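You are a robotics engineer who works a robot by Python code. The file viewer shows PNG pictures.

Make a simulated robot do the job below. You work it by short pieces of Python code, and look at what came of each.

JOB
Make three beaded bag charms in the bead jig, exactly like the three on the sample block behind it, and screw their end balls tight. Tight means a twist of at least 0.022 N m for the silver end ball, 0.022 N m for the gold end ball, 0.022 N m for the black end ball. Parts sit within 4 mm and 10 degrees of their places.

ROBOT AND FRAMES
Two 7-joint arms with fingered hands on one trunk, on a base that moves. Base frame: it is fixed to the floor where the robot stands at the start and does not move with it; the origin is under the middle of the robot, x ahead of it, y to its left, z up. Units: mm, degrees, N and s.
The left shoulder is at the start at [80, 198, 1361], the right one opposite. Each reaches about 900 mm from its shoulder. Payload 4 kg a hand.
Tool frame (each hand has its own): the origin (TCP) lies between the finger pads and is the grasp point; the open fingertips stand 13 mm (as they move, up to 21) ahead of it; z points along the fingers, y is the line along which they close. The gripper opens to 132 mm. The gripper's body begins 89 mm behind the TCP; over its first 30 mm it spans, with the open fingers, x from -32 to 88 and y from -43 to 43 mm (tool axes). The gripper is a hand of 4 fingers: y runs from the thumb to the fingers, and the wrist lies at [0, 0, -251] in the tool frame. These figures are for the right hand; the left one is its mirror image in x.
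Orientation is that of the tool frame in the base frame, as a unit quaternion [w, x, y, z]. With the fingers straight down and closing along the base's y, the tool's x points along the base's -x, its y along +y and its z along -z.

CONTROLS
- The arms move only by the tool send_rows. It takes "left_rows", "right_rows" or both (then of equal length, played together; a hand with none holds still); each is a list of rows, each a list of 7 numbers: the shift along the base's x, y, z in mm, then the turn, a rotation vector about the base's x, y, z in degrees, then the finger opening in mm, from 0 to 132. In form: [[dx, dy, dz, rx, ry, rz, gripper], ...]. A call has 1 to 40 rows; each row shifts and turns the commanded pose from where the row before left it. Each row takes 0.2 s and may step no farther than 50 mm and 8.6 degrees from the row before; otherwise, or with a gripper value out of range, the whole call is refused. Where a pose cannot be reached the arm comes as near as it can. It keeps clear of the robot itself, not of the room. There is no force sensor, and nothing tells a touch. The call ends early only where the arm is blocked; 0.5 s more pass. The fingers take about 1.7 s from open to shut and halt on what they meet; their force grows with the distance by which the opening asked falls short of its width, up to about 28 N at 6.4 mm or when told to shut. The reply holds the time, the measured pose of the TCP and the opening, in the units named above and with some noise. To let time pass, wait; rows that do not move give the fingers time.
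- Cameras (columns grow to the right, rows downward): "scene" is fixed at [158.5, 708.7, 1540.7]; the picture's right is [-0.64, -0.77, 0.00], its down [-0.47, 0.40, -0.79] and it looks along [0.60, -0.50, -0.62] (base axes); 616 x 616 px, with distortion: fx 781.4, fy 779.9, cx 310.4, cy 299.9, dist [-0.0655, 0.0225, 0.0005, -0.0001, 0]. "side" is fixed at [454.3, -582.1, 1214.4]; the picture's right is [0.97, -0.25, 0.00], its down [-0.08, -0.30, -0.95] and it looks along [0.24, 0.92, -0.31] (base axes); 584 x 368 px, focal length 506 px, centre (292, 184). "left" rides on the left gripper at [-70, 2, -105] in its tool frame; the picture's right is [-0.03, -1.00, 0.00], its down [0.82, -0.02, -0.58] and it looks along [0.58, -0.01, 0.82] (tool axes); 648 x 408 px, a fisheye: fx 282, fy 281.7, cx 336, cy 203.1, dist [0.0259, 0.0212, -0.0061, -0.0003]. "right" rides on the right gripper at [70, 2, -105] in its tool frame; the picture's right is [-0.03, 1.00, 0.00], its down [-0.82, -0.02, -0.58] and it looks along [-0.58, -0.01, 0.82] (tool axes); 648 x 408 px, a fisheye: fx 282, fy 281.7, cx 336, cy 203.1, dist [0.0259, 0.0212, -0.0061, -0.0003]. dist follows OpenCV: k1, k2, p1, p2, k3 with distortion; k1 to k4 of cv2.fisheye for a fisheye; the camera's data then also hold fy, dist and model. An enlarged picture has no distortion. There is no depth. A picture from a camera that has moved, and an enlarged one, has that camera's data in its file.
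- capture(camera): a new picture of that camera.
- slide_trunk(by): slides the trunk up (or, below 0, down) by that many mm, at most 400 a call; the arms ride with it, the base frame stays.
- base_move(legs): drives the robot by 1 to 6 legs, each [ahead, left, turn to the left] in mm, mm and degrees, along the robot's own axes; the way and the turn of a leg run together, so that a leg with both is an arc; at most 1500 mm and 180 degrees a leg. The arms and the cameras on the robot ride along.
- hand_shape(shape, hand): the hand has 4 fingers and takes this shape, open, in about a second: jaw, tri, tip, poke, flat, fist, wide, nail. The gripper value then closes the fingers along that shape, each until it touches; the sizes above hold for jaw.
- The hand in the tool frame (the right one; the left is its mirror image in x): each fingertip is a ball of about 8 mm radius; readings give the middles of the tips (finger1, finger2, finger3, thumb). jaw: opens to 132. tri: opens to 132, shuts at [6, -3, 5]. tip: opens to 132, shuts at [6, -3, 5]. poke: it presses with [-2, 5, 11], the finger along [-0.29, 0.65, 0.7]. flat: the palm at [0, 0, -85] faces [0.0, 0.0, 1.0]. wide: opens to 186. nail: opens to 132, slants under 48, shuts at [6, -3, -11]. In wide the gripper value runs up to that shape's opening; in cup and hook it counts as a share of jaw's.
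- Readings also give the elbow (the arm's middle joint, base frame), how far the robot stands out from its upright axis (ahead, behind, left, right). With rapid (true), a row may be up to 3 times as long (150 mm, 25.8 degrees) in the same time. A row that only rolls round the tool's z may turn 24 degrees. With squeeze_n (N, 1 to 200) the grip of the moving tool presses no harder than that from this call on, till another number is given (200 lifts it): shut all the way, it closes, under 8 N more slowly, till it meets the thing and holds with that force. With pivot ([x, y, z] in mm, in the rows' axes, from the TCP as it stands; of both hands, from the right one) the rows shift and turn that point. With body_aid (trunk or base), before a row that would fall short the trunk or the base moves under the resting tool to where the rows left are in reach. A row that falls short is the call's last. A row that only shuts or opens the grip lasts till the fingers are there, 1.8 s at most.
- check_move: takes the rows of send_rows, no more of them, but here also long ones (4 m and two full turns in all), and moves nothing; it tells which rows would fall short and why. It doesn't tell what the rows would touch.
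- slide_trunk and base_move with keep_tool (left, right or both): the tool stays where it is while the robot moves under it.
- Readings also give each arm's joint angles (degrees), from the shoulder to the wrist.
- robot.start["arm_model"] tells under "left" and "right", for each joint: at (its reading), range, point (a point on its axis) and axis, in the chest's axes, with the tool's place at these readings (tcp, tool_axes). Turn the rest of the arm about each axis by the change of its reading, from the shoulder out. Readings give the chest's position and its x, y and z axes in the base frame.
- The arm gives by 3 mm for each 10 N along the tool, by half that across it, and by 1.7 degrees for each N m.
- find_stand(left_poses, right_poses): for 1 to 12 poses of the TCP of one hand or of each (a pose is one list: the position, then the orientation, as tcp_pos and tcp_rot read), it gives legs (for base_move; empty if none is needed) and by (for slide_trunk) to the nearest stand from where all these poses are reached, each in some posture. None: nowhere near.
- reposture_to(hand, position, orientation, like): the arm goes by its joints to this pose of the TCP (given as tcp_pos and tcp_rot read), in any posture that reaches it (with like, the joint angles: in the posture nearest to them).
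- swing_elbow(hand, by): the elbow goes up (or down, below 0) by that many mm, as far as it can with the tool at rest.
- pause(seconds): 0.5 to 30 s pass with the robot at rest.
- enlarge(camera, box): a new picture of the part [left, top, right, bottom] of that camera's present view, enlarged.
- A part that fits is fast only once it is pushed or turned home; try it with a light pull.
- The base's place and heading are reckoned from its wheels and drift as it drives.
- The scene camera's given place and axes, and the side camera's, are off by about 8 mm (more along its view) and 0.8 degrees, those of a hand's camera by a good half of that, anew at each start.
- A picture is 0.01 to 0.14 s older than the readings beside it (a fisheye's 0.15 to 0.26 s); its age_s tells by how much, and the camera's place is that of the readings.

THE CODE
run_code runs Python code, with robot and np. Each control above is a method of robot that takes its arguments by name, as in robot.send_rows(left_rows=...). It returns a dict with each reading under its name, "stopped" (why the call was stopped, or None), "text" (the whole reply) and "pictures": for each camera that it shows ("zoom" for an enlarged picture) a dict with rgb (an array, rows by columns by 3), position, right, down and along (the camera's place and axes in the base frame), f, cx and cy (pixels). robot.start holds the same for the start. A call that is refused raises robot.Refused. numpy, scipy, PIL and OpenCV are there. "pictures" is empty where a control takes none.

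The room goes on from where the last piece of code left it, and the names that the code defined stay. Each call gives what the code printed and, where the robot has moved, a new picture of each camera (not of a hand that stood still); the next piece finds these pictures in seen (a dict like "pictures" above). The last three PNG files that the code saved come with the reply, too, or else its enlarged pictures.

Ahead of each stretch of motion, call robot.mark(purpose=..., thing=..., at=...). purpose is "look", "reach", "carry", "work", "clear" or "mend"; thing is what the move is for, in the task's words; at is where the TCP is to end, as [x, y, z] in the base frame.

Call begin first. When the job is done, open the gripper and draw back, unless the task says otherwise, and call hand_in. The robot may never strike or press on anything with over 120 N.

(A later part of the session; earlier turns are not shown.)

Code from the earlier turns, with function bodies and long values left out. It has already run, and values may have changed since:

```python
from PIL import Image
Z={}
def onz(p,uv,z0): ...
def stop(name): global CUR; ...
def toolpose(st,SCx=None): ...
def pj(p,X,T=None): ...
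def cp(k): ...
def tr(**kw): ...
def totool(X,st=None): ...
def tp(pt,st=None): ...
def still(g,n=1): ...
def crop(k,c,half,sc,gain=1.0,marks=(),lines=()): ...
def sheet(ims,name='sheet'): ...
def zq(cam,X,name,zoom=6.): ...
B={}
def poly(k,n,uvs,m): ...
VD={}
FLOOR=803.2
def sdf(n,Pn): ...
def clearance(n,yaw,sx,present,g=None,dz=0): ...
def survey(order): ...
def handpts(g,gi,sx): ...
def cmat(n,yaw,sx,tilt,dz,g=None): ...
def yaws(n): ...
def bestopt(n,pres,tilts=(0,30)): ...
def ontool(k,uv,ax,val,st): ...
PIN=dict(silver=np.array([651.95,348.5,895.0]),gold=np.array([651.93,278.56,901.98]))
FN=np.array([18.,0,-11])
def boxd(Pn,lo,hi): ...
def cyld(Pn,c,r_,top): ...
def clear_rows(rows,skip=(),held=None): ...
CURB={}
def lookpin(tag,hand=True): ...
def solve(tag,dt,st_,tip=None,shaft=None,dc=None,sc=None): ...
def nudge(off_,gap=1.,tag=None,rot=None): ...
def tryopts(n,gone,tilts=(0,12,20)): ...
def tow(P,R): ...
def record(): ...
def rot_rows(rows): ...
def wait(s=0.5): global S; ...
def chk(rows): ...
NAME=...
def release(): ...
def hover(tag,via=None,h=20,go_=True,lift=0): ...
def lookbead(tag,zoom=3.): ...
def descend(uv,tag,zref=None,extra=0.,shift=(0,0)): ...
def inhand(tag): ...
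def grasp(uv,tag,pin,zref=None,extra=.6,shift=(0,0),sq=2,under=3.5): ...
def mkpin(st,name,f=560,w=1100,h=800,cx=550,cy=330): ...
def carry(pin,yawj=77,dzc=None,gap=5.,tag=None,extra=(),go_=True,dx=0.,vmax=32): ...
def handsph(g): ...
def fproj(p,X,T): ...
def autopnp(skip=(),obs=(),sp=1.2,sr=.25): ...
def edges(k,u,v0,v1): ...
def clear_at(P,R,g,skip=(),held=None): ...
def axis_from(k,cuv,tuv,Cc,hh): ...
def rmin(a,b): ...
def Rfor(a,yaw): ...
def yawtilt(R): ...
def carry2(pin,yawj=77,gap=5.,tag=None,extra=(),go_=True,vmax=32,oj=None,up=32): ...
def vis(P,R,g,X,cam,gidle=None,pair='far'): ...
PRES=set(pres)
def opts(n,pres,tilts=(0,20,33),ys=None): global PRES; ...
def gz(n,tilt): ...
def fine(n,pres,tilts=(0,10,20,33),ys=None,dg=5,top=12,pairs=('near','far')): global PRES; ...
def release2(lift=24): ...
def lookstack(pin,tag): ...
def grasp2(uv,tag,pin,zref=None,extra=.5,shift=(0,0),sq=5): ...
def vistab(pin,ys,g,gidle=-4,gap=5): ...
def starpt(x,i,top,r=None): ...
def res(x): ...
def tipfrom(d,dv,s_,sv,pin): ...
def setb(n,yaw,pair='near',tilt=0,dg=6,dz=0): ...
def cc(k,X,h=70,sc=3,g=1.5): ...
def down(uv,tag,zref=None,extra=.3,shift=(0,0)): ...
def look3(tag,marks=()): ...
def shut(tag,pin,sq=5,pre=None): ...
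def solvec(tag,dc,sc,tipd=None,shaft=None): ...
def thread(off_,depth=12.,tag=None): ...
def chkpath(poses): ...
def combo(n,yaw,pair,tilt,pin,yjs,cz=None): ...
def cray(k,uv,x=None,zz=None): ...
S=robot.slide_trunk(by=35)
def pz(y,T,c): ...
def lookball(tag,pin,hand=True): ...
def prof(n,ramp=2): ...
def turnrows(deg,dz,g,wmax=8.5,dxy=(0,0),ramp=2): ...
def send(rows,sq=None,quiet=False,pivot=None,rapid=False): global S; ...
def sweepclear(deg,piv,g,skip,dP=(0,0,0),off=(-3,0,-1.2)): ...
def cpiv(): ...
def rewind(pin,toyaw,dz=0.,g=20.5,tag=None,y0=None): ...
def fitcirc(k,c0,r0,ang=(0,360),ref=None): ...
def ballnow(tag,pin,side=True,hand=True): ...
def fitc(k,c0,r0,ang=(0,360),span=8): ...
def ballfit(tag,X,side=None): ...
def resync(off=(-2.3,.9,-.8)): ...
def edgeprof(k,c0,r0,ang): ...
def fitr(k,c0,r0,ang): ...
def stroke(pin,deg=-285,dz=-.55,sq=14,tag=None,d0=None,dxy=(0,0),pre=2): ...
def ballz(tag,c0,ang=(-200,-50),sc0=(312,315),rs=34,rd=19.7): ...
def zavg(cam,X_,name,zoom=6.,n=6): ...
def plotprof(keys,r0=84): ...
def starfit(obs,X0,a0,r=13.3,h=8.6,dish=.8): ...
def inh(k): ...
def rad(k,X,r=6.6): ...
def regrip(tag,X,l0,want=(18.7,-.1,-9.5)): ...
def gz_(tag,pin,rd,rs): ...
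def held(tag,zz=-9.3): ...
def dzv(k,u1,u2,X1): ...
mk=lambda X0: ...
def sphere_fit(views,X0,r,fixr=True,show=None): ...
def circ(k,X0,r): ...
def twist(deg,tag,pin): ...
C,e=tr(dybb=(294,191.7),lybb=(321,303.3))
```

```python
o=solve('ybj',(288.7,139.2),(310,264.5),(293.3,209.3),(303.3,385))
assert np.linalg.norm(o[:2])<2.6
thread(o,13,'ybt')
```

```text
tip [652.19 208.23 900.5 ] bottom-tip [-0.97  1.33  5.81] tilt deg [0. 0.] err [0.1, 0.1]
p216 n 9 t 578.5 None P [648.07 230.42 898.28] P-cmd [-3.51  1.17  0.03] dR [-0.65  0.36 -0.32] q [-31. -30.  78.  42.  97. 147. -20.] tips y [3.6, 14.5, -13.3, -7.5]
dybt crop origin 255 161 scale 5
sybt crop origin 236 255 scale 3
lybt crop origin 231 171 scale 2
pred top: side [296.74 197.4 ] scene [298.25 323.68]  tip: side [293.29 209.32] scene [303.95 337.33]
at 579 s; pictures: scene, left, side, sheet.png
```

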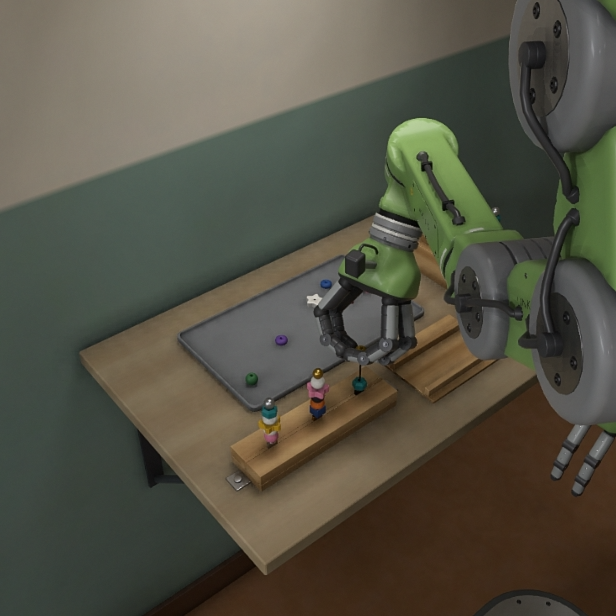

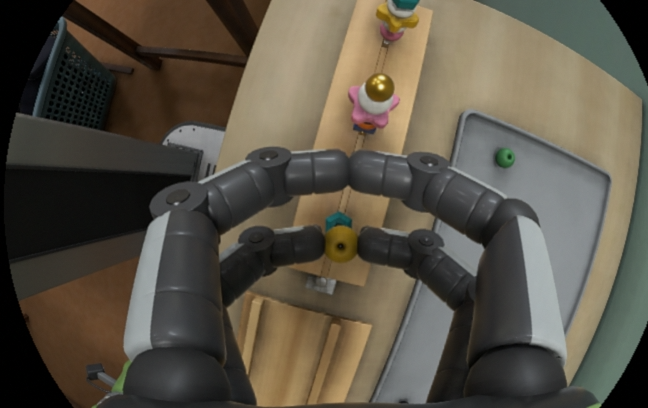

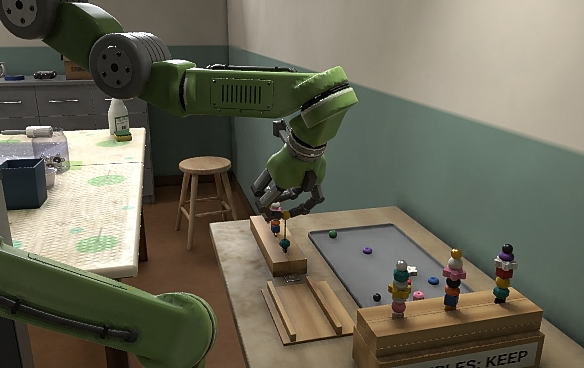

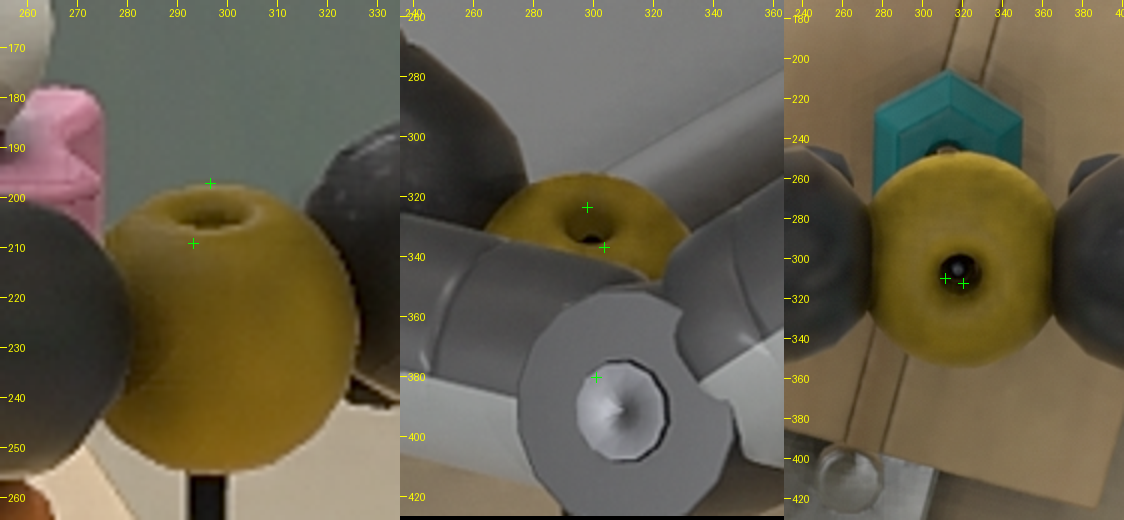

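```python
release2(24)
sheet(lookstack('black','yb'));Image.open('sheet.png').copy().save('held.png')
OFFP=np.array([-3.2,.3,-.5]);OO=(OFFP,np.eye(3))
print(yaws('red'))
setb('red',57.9,'far',32,dz=1)
hover('rd',h=15)
autopnp(skip=('red',));print(tp(FN),CURB['X'])
```

```text
p217 n 5 t 580.6 None P [647.79 229.72 921.78] P-cmd [-3.79  0.47 -0.46] dR [-0.75  0.34 -0.26] q [-31. -33.  84.  40.  94. 151. -24.] tips y [19.7, 19.3, -18.5, -18.9]
dsyb crop origin 233 60 scale 2
ssyb crop origin 239 182 scale 2
[np.float64(57.87394315340722), np.float64(147.87394315340723), np.float64(237.87394315340723), np.float64(327.8739431534072)]
rows 12 clear (7.5, 'red', 9)
p218 n 12 t 583.1 None P [830.36  94.   829.75] P-cmd [-5.63 -0.03 -1.36] dR [-0.14  0.71 -0.12] q [-38.  20.  31.  27. 118.  99. -20.] tips y [19.7, 19.3, -18.5, -18.9]
lrd crop origin 193 210 scale 3
predicted top hole [317.71 305.42]
pnp ['phex', 'purple'] corr [ 2.32 -0.11 -0.31 -0.04 -0.03  0.16] res [ 0.2 -0.3  0.   0.3] P-cmd [-3.31 -0.14 -1.67]
[821.48  76.01 829.42] [821.59  76.46 815.4 ]
at 583 s; pictures: scene, left, side, held.png, sheet.png
```

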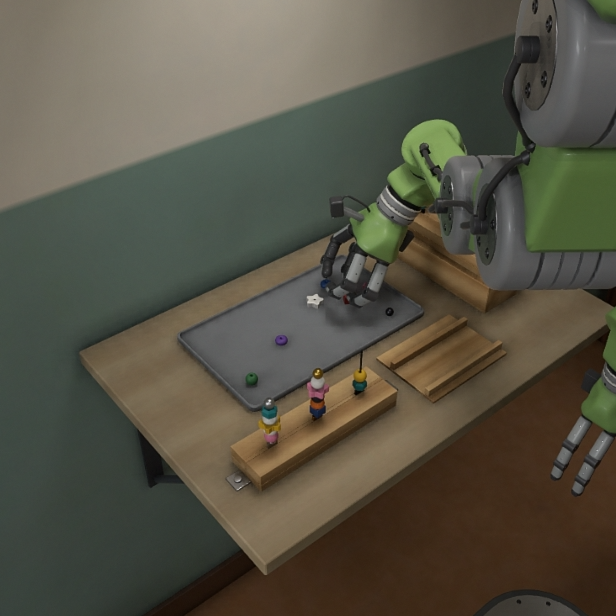

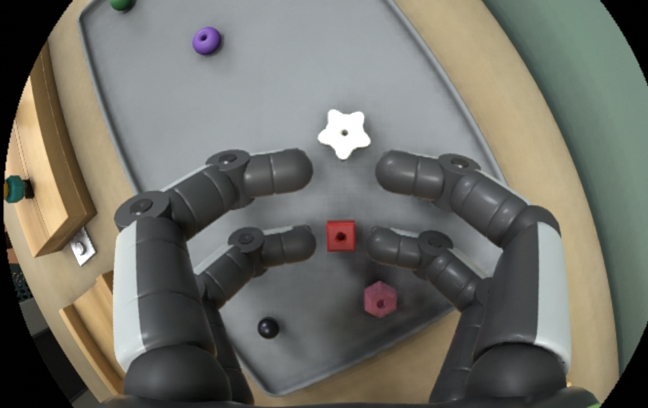

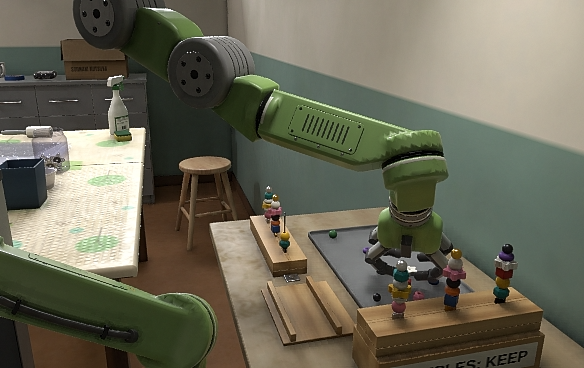

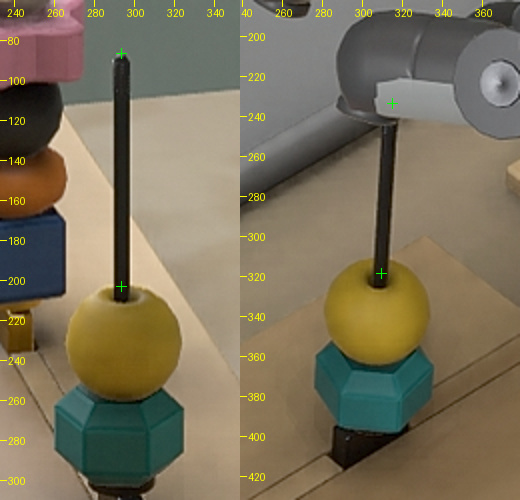

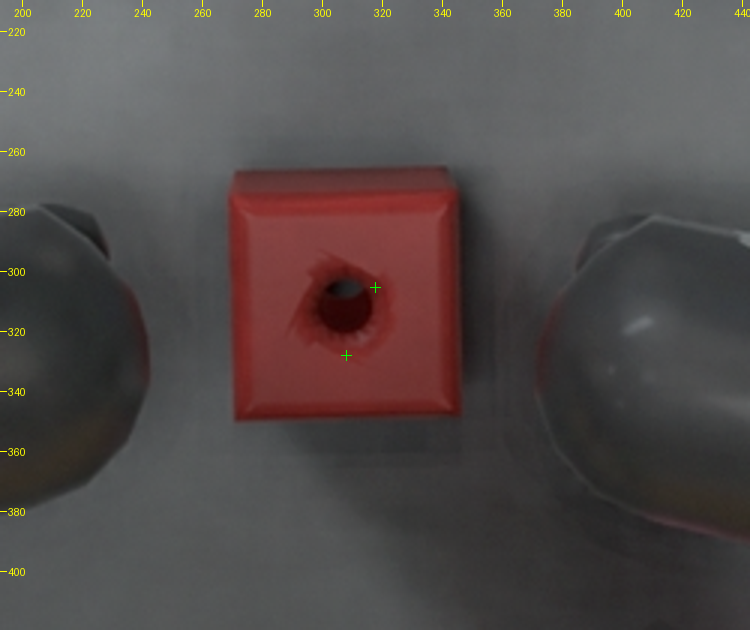

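```python
down((307.8,311.5),'rd',extra=.6)
```

```text
seen at [821.87  76.33 817.2 ] shift [ 0.29 -0.13]
move [  0.39   0.32 -14.62]
p219 n 6 t 584.4 None P [834.44  93.33 816.55] P-cmd [-1.94 -1.02  0.06] dR [-0.11  0.72 -0.32] q [-38.  23.  27.  25. 119.  96. -17.] tips y [19.7, 19.3, -18.5, -18.9]
pnp ['phex', 'purple'] corr [ 0.08  0.17 -0.92 -0.06 -0.03  0.13] res [-0.  -0.4  0.1  0.4] P-cmd [-1.86 -0.85 -0.86]
pinch at [823.25  75.67 815.61] want [821.59  76.46 815.4 ]
lrda crop origin 211 204 scale 2
srda crop origin 218 213 scale 2
drda crop origin 223 123 scale 3
at 584 s; pictures: scene, left, side, sheet.png
```

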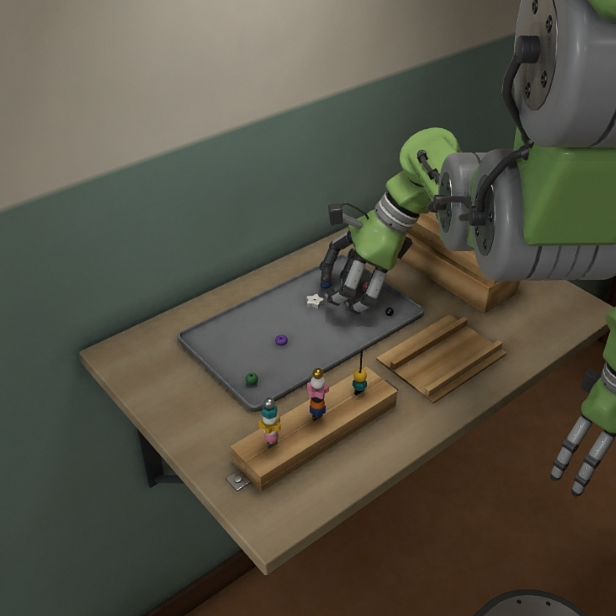

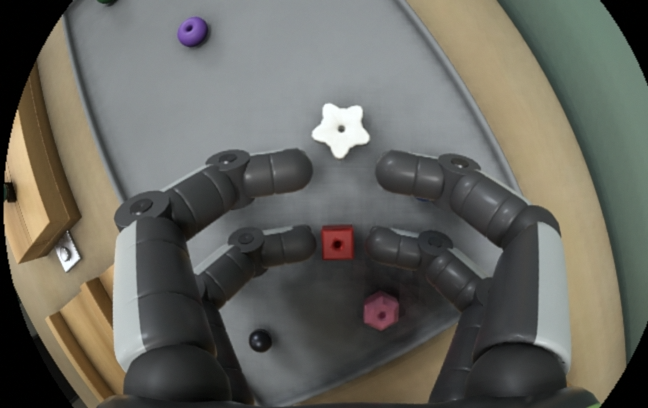

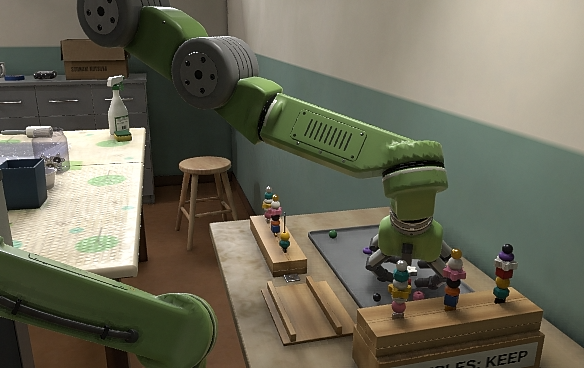

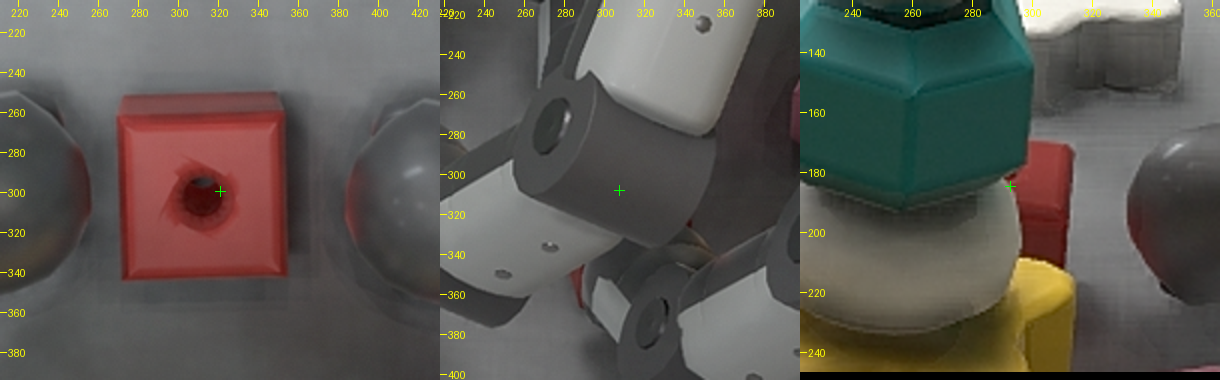

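```python
shut('rd','black',sq=5,pre=[[-.9,.6,-.4,0,0,0,CURB['g']]]+still(0,2))
```

```text
p221 n 6 t 587.8 None P [832.36  95.   827.95] P-cmd [-3.13  0.04 -0.13] dR [-0.19  0.67 -0.27] q [-38.  20.  30.  27. 118.  99. -19.] tips y [3.8, 12.9, -13.4, -7.7]
lrdb crop origin 211 204 scale 2
srdb crop origin 218 214 scale 2
drdb crop origin 222 122 scale 3
[[-17.9, 3.8, -10.6], [17.9, 12.9, -10.8], [17.7, -13.4, -11.2], [-17.7, -7.7, -11.0]]
at 588 s; pictures: scene, left, side, sheet.png
```

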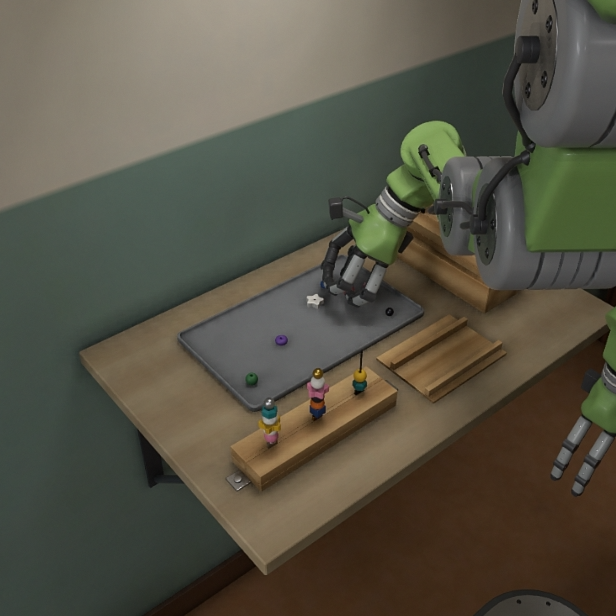

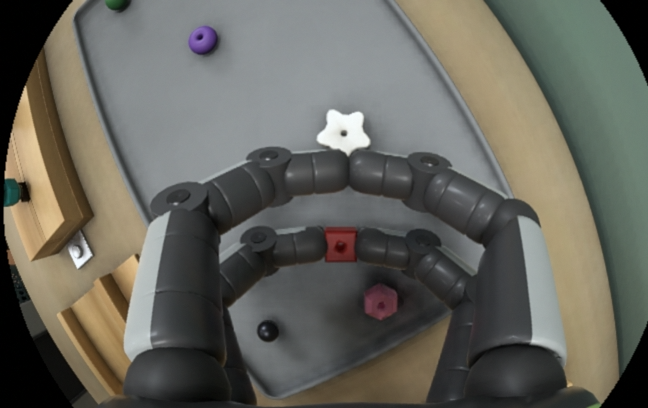

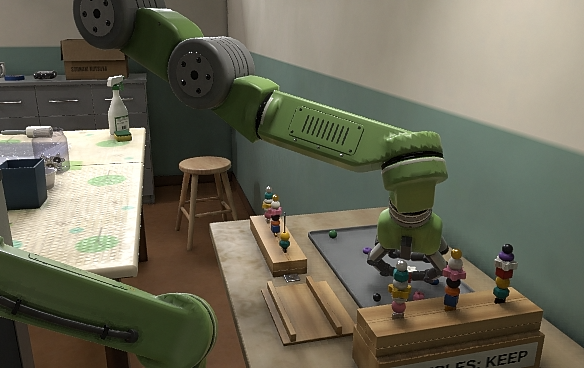

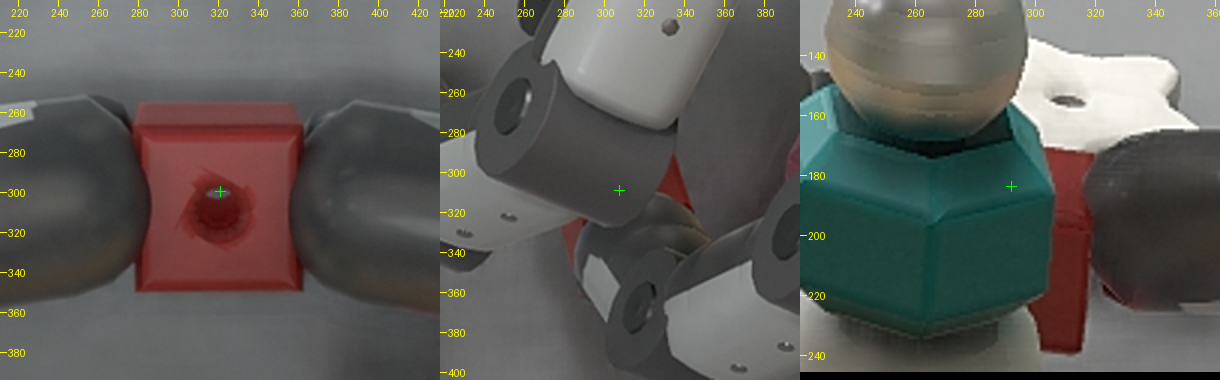

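```python
top_=onz(cp('lrdb'),(320,307.5),tp(FN)[2]+1.6);CURB['c']=totool(top_)-CURB['a']*7;print(CURB['c'])
PIN['black']=tipfrom('dsyb',(293.4,88),'ssyb',(312.6,250),'black');print(PIN['black'])
carry2('black',104,gap=4.5,oj=(np.array([-4.0,.3,-1.]),np.eye(3)),tag='rdj')
```

```text
[21.67  0.13 -6.92]
[652.28 208.57 900.5 ]
rows 14 clear (23.2, 'phex', 0)
p222 n 14 t 590.7 None P [647.95 229.25 919.16] P-cmd [-3.16 -0.49  0.75] dR [-0.41  0.69 -0.08] q [-31. -33.  83.  42.  95. 150. -24.] tips y [3.8, 12.9, -13.4, -7.7]
drdj crop origin 255 132 scale 5
srdj crop origin 243 222 scale 3
lrdj crop origin 235 156 scale 2
pred top: side [296.54 143.46] scene [310.64 259.67]  tip: side [293.32 208.89] scene [305.42 337.79]
at 591 s; pictures: scene, left, side, sheet.png
```

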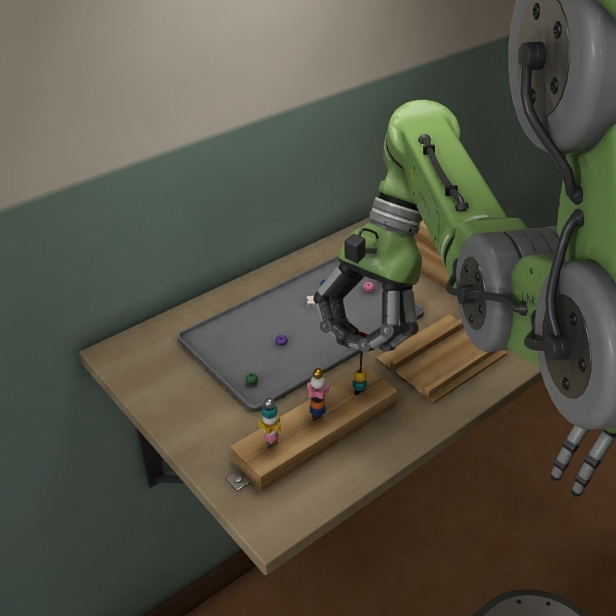

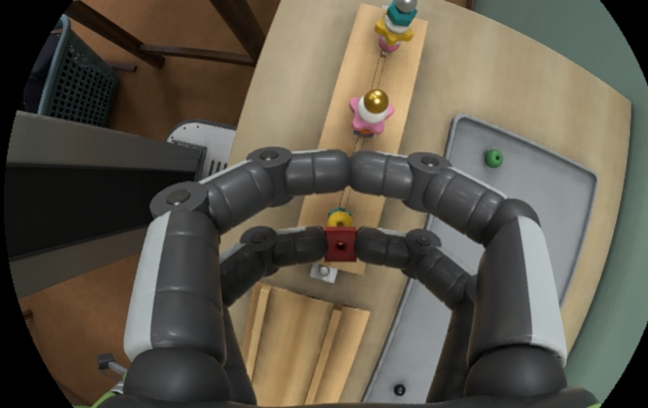

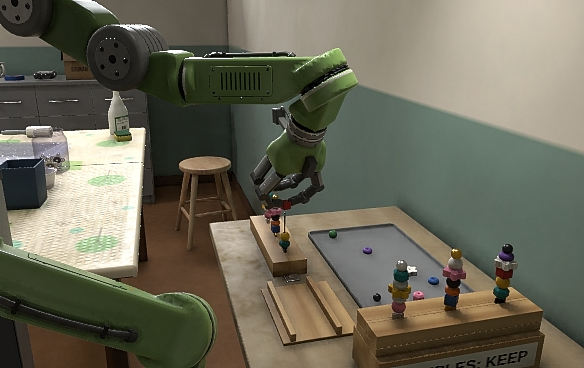

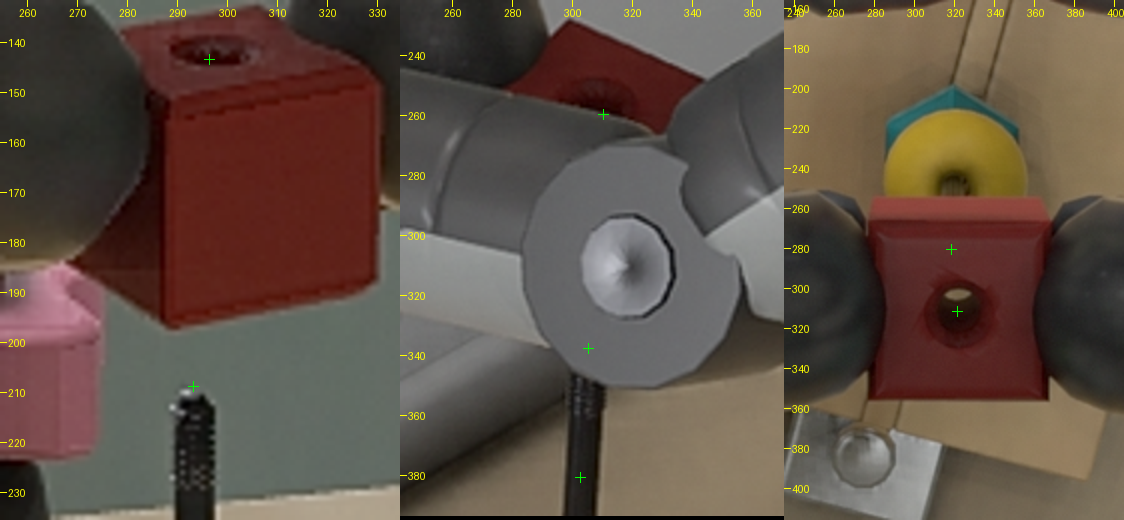

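```python
o=solve('rdj',(297,141.7),(310,257.5),(293.3,209.2),(303.2,385))
print('hand',onz(cp('lrdj'),(321.5,312),CURB['bot'][2]+14),onz(cp('lrdj'),(320,249),863.5))
assert np.linalg.norm(o[:2])<2.6
thread(o,12.5,'rdt')
```

```text
tip [652.2  208.27 900.51] bottom-tip [ 0.99 -0.48  6.83] tilt deg [0. 0.] err [0.0, 0.0]
hand [653.03 207.78 921.34] [652.53 208.79 863.5 ]
p223 n 9 t 592.6 None P [647.07 230.53 898.21] P-cmd [-3.05  0.3  -0.87] dR [-0.34  0.76 -0.24] q [-31. -31.  78.  44.  98. 147. -20.] tips y [3.8, 12.9, -13.4, -7.7]
drdt crop origin 253 166 scale 5
srdt crop origin 238 262 scale 3
lrdt crop origin 236 174 scale 2
pred top: side [292.3 210.5] scene [301.39 341.5 ]  tip: side [293.27 209.23] scene [303.8  337.35]
at 593 s; pictures: scene, left, side, sheet.png
```

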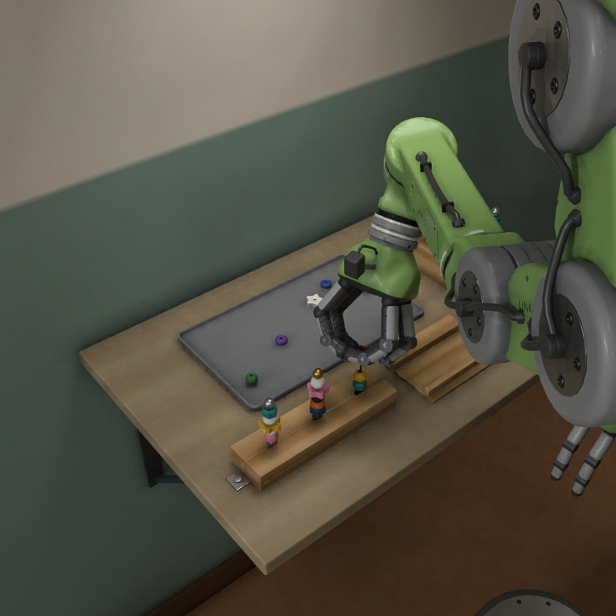

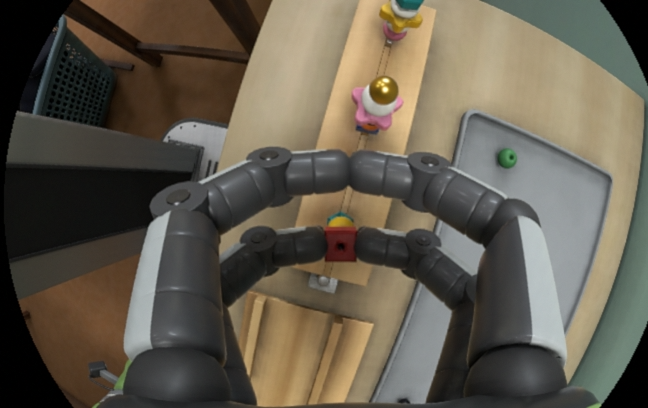

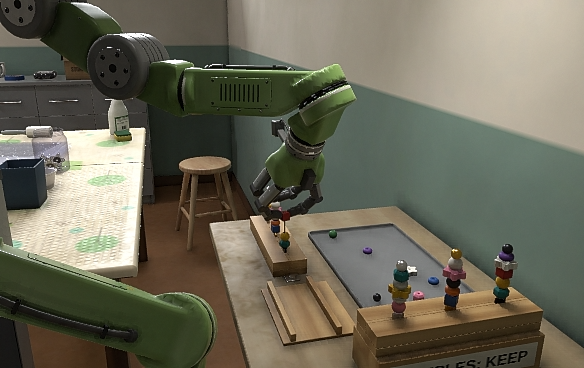

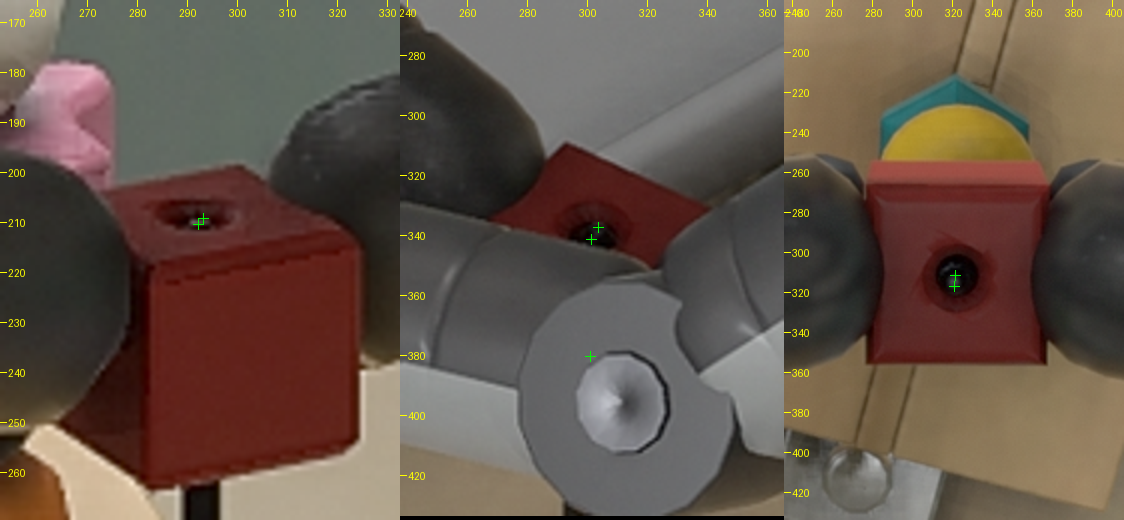

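```python
release2(24)
sheet(lookstack('black','rd'));Image.open('sheet.png').copy().save('held.png')
print(fine('wstar',PRES,tilts=(0,10),dg=6,pairs=('far',)))
n='wstar';c=np.r_[B[n][:2],FLOOR+8.5]
pts=[c]+[c+13.6*np.array([np.cos(np.radians(VD[n]+72*i)),np.sin(np.radians(VD[n]+72*i)),0]) for i in range(5)]
zq('side',c,'dws');zq('scene',c,'sws')
sheet([crop('dws',pj(Z['dws'],c),(70,60),3,1.0,marks=pts),crop('sws',pj(Z['sws'],c),(80,80),3,1.0,marks=pts)])
combo('wstar',109.3,'far',0,'black',[100,110,120])
```

```text
p224 n 5 t 594.7 None P [646.8  229.87 922.97] P-cmd [-3.32 -0.36 -0.11] dR [-0.45  0.6  -0.08] q [-31. -34.  84.  42.  94. 151. -24.] tips y [18.7, 17.8, -17.5, -18.2]
dsrd crop origin 233 60 scale 2
ssrd crop origin 239 182 scale 2
['145/0f:24.8bdon(m15)', '145/10f:24.8bdon(m18)', '109/0f:14.6rim(m15)', '109/10f:14.2rim(m24)', '73/10f:12.6rim(m25)', '1/10f:6.0bdon(m15)', '73/0f:5.8rim(m15)', '181/0f:5.4bdon(m15)', '181/10f:4.7bdon(m12)', '289/10f:2.4bdon(m1)', '1/0f:1.2bdon(m12)', '217/10f:1.0bdon(m8)']
dws crop origin 224 125 scale 3
sws crop origin 227 227 scale 3
== wstar 109.3 far 0
100 {'scene': [3.9, 1.0, -2.6], 'side': [7.8, 12.0, 17.1]} [13.5, 'goldstack']
     ok
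110 {'scene': [8.0, 3.3, -2.2], 'side': [6.4, 10.2, 15.4]} [9.1, 'goldstack']
     ok
120 {'scene': [8.7, 3.9, -1.7], 'side': [4.6, 8.2, 13.6]} [3.2, 'goldstack']
     ok
at 595 s; pictures: scene, left, side, held.png, sheet.png
```

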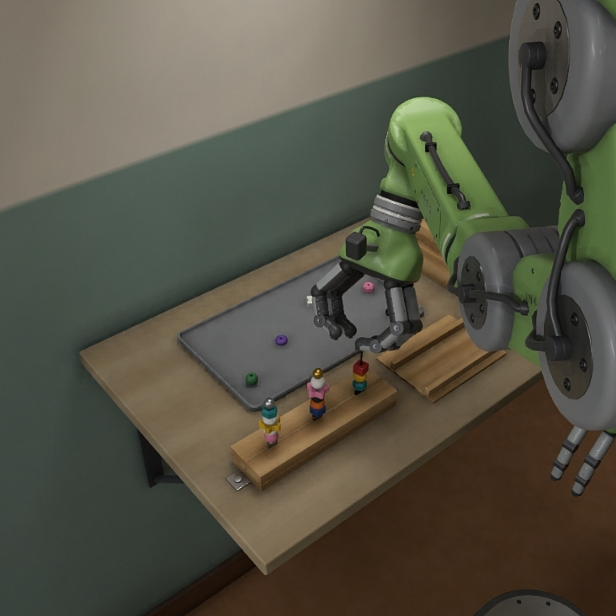

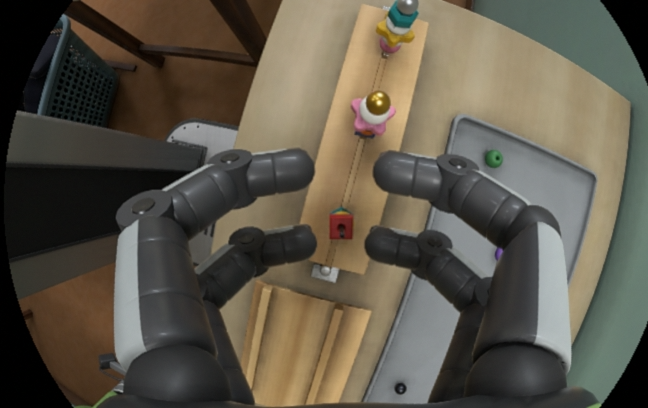

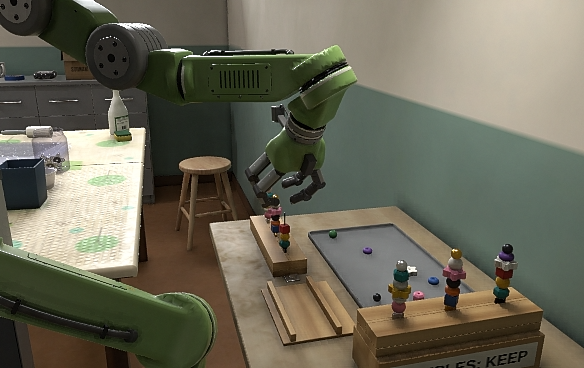

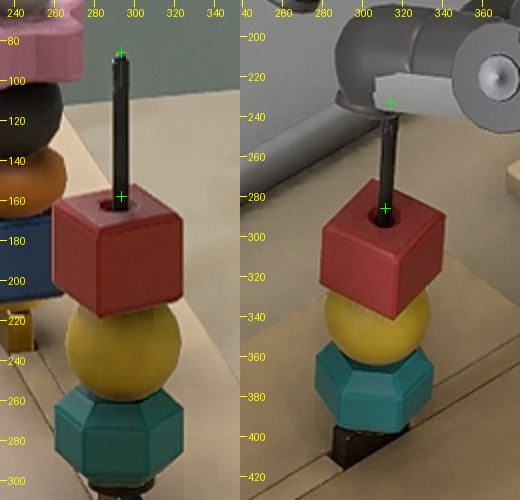

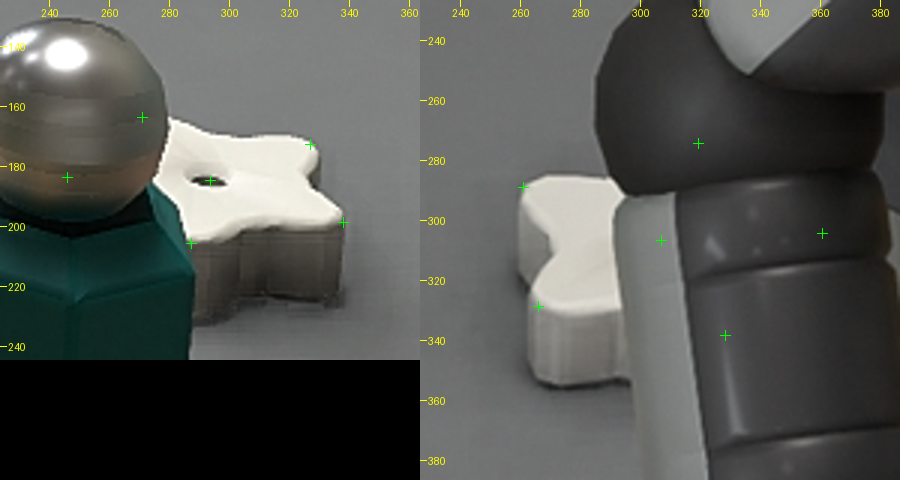

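```python
setb('wstar',109.3,'far',0,dg=6)
CURB['X'][:2]+=[1.5,.53]
hover('ws',h=15)
autopnp(skip=('wstar',));print(tp(FN),CURB['X'])
```

```text
rows 12 clear (8.5, 'wstar', 9)
p225 n 12 t 597.4 None P [846.71 136.05 816.56] P-cmd [-1.85 -0.54  0.76] dR [-0.34  0.4  -0.45] q [-18.  20.  25.  39. 148. 103.   4.] tips y [21.6, 22.6, -22.0, -21.5]
lws crop origin 199 219 scale 3
predicted top hole [323.75 313.76]
pnp ['bdon', 'phex'] corr [ 0.73 -0.33  0.    0.07 -0.1  -0.03] res [-0.   0.8  0.2 -0.8] P-cmd [-1.12 -0.87  0.76]
[853.31 118.73 827.61] [851.32 119.9  811.3 ]
at 597 s; pictures: scene, left, side, sheet.png
```

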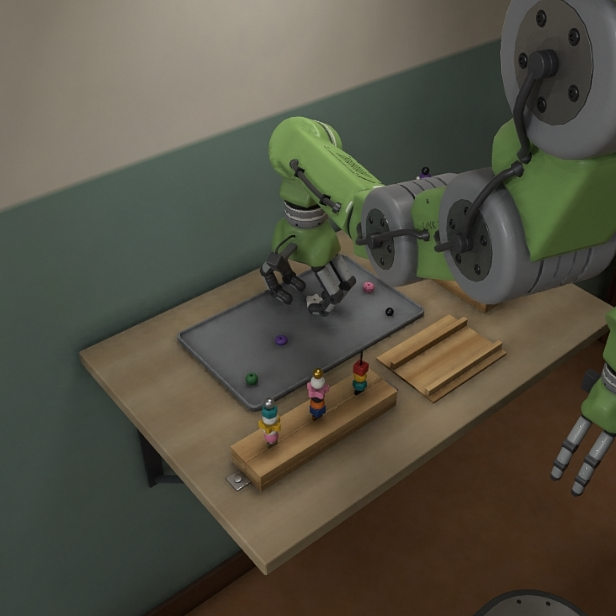

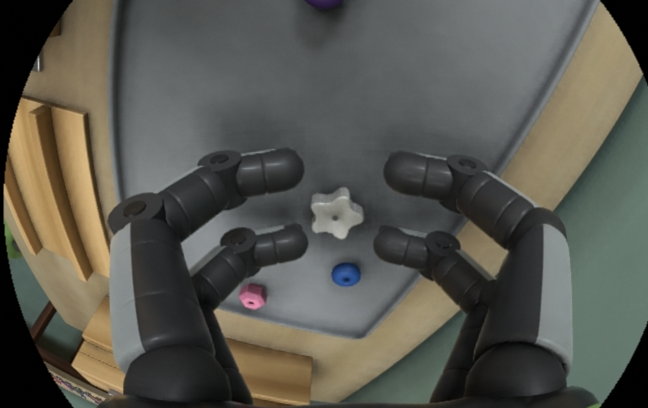

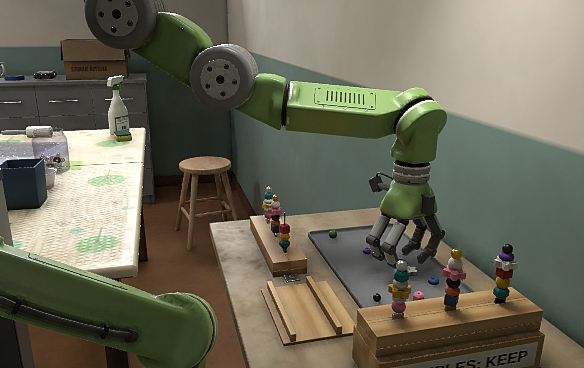

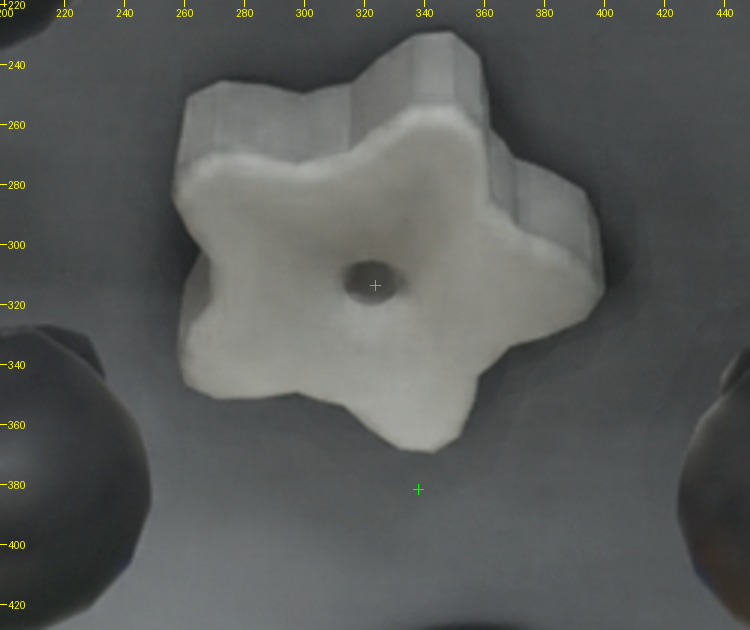

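```python
down((322,312.7),'ws',zref=810.8,extra=-.4,shift=(1.5-.26,.53+.75))
print(S['left_fingertips'])
```

```text
seen at [850.38 118.58 810.8 ] shift [ 0.56 -0.8 ]
move [ -1.69   1.12 -15.91]
p226 n 6 t 598.8 None P [843.75 138.27 801.65] P-cmd [-3.12  0.55  1.76] dR [-0.36  0.27 -0.5 ] q [-18.  21.  23.  38. 150.  99.   6.] tips y [21.6, 22.6, -22.0, -21.5]
pnp ['bdon', 'phex'] corr [ 0.47  0.17 -0.64  0.25 -0.08  0.01] res [-0.4  0.4  0.7 -0.9] P-cmd [-2.65  0.72  1.11]
pinch at [850.07 121.42 812.02] want [851.32 119.9  811.3 ]
lwsa crop origin 211 204 scale 2
swsa crop origin 216 214 scale 2
dwsa crop origin 221 122 scale 3
[[-17.7, 21.6, -11.4], [18.0, 22.6, -10.7], [17.5, -22.0, -11.0], [-17.2, -21.5, -10.6]]
at 600 s; pictures: scene, left, side, sheet.png
```

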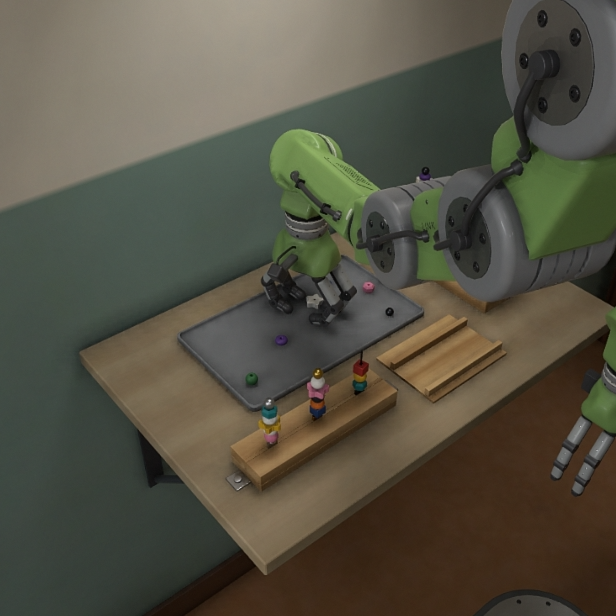

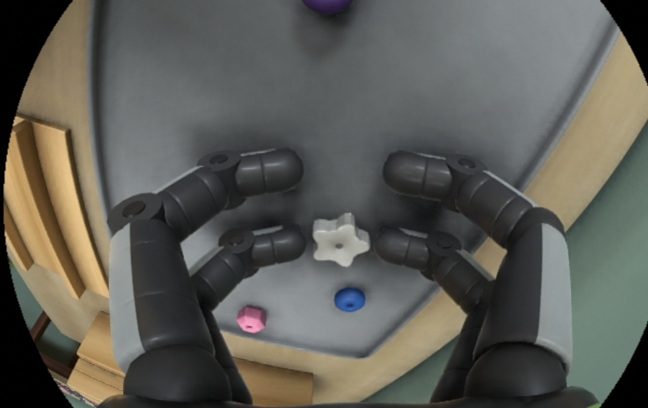

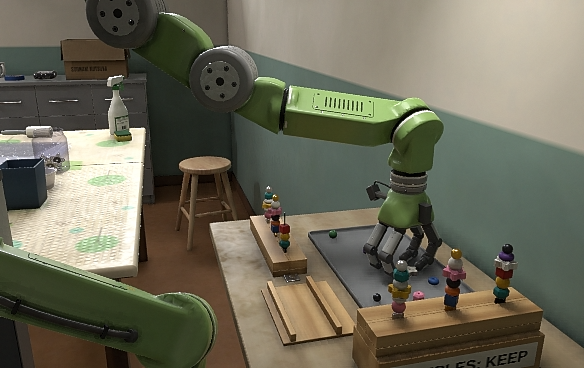

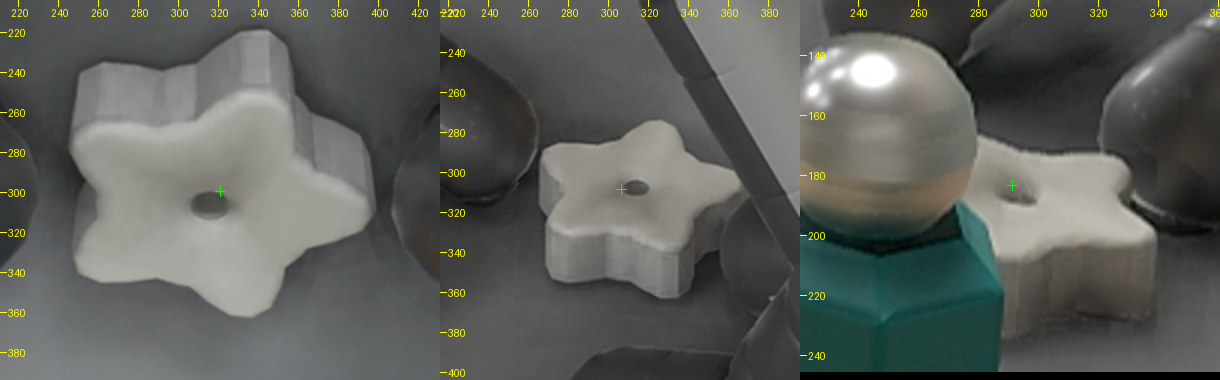

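```python
b=CURB;P,R=toolpose(CUR);b['a']=R.T@np.array([0,0,1.])
send([[0.7,-1.2,-.4,0,0,0,b['g']]]+still(0,7),sq=14)
robot.mark(purpose='carry',thing=NAME['wstar'],at=list(PIN['black']+[0,0,-8]))
send([[0,0,d,0,0,0,0] for d in(0,2,4,5,4,0,0)])
X=tp(CURB['pt']);zq('scene',X,'swsc',6);zq('side',X,'dwsc',6);zq('left',X,'lwsc',3)
sheet([crop('lwsc',pj(Z['lwsc'],X),(90,95),3,1.),crop('swsc',pj(Z['swsc'],X),(70,70),4,1.1),crop('dwsc',pj(Z['dwsc'],X),(60,56),5,1.)]);print(S['left_fingertips'])
```

```text
p227 n 8 t 603.1 None P [845.43 135.66 799.73] P-cmd [-2.14 -0.86  0.24] dR [-0.53  0.35 -0.49] q [-18.  22.  22.  38. 150.  99.   6.] tips y [4.9, 19.2, -21.0, -7.3]
p228 n 7 t 604.6 None P [843.97 137.98 814.35] P-cmd [-3.6   1.46 -0.14] dR [-0.45  0.51 -0.52] q [-18.  20.  25.  40. 149. 102.   4.] tips y [4.3, 16.9, -17.7, -6.6]
lwsc crop origin 231 204 scale 3
swsc crop origin 239 239 scale 4
dwsc crop origin 232 128 scale 5
[[-18.1, 4.3, -11.5], [17.7, 16.9, -12.0], [18.7, -17.7, -11.6], [-18.0, -6.6, -12.2]]
at 606 s; pictures: scene, left, side, sheet.png
```

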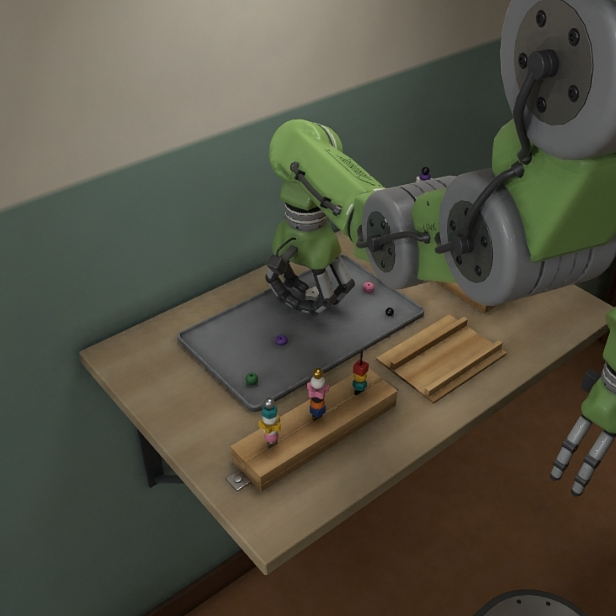

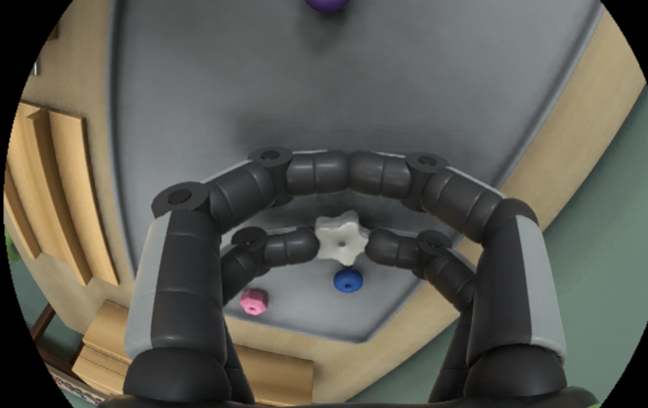

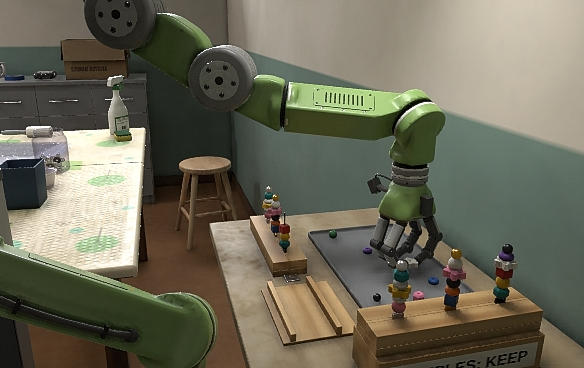

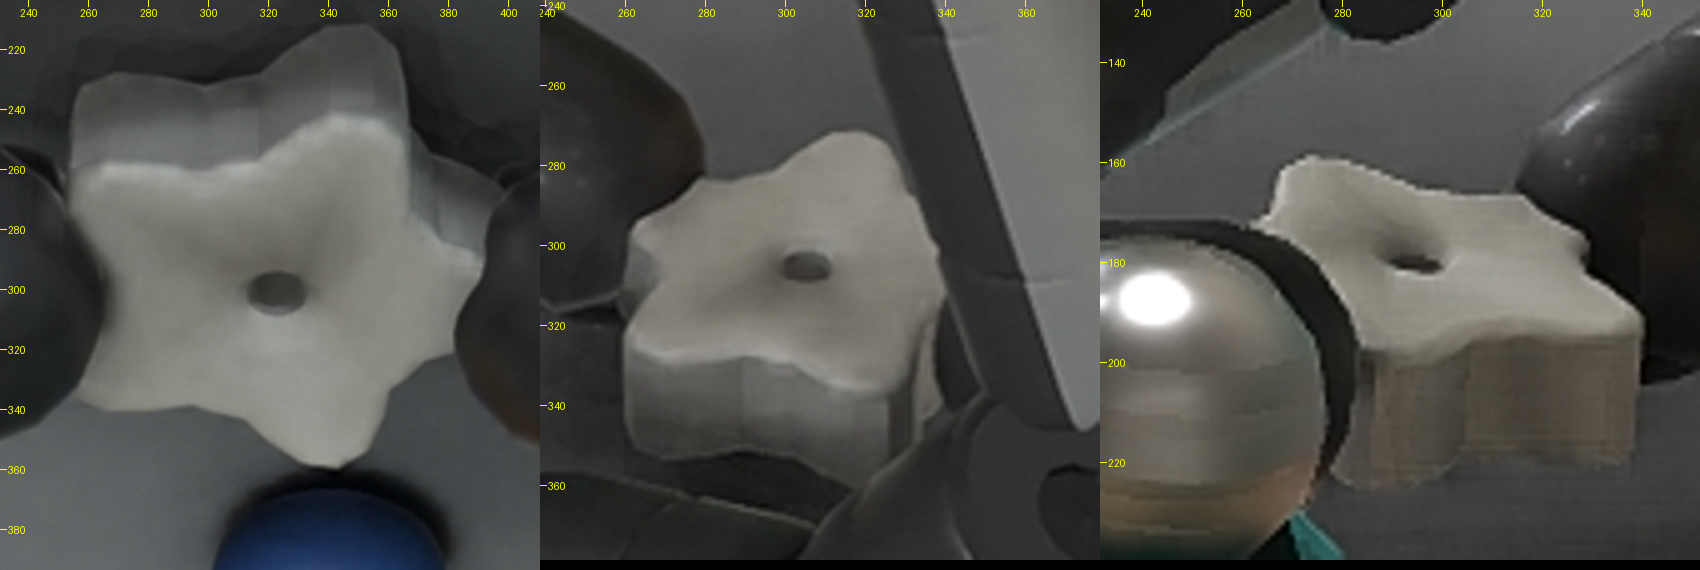

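```python
obs=[('lwsc',1,1,(349,243)),('lwsc',1,0,(348,212)),('lwsc',2,1,(258,264)),('lwsc',2,0,(260,232)),('lwsc',3,1,(258,337)),('lwsc',4,1,(342,359)),('lwsc',None,1,(322.7,301)),
('swsc',1,1,(262,323)),('swsc',1,0,(262,349)),('swsc',2,1,(324,336)),('swsc',4,1,(318,272)),('swsc',None,1,(305,305.5)),
('dwsc',1,1,(272,159.5)),('dwsc',4,1,(339.5,192)),('dwsc',4,0,(338,218)),('dwsc',3,1,(286,199)),('dwsc',3,0,(285,225)),('dwsc',None,1,(294,180.3))]
x,a,pt=starfit(obs,tp(FN)-[0,0,3],19.3)
P,R=toolpose(CUR);print(totool(x[:3]),R.T@a,CURB['a'])
assert a[2]>np.cos(np.radians(7))
CURB['c']=totool(x[:3]);CURB['a']=R.T@a
PIN['black']=tipfrom('dsrd',(293,88),'ssrd',(312.6,250),'black');print(PIN['black'])
carry2('black',109,gap=4,oj=(np.array([-3.5,-.2,-.3]),np.eye(3)),tag='wsj')
```

```text
centre [850.94 121.46 822.49] axis [-0.02  0.02  1.  ] tilt 1.4409201138574892 rot [-0.88 -1.14 -0.72] off [-5.98 -0.72] res [ 2.6  1.6  2.2  0.2 -1.9  0.9  0.2  0.1 -1.1 -1.6  0.3 -0.4 -1.4 -0.5  1.5  1.9  1.4  2.4  0.6 -1.  -0.8 -1.3 -0.8  0.3  0.7 -0.7 -1.5 -1.5 -1.6  0.1  1.7
 -1.1  1.2  0.6  0.8  0.5 -1.2 -0.1]
[17.92 -1.19 -8.07] [-0.02  0.02 -1.  ] [ 0.  0. -1.]
[652.19 208.66 900.51]
rows 14 clear (10.1, 'goldstack', 11)
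p229 n 14 t 611.4 None P [644.84 226.34 901.57] P-cmd [-3.67  0.86  0.3 ] dR [-0.24  0.21 -0.12] q [-13. -42.  65.  80. 131. 134. -18.] tips y [4.3, 16.9, -17.7, -6.6]
dwsj crop origin 252 142 scale 5
swsj crop origin 241 234 scale 3
lwsj crop origin 233 142 scale 2
pred top: side [291.5  168.01] scene [305.   293.31]  tip: side [293.   212.15] scene [305.4  338.18]
at 613 s; pictures: scene, left, side, sheet.png
```

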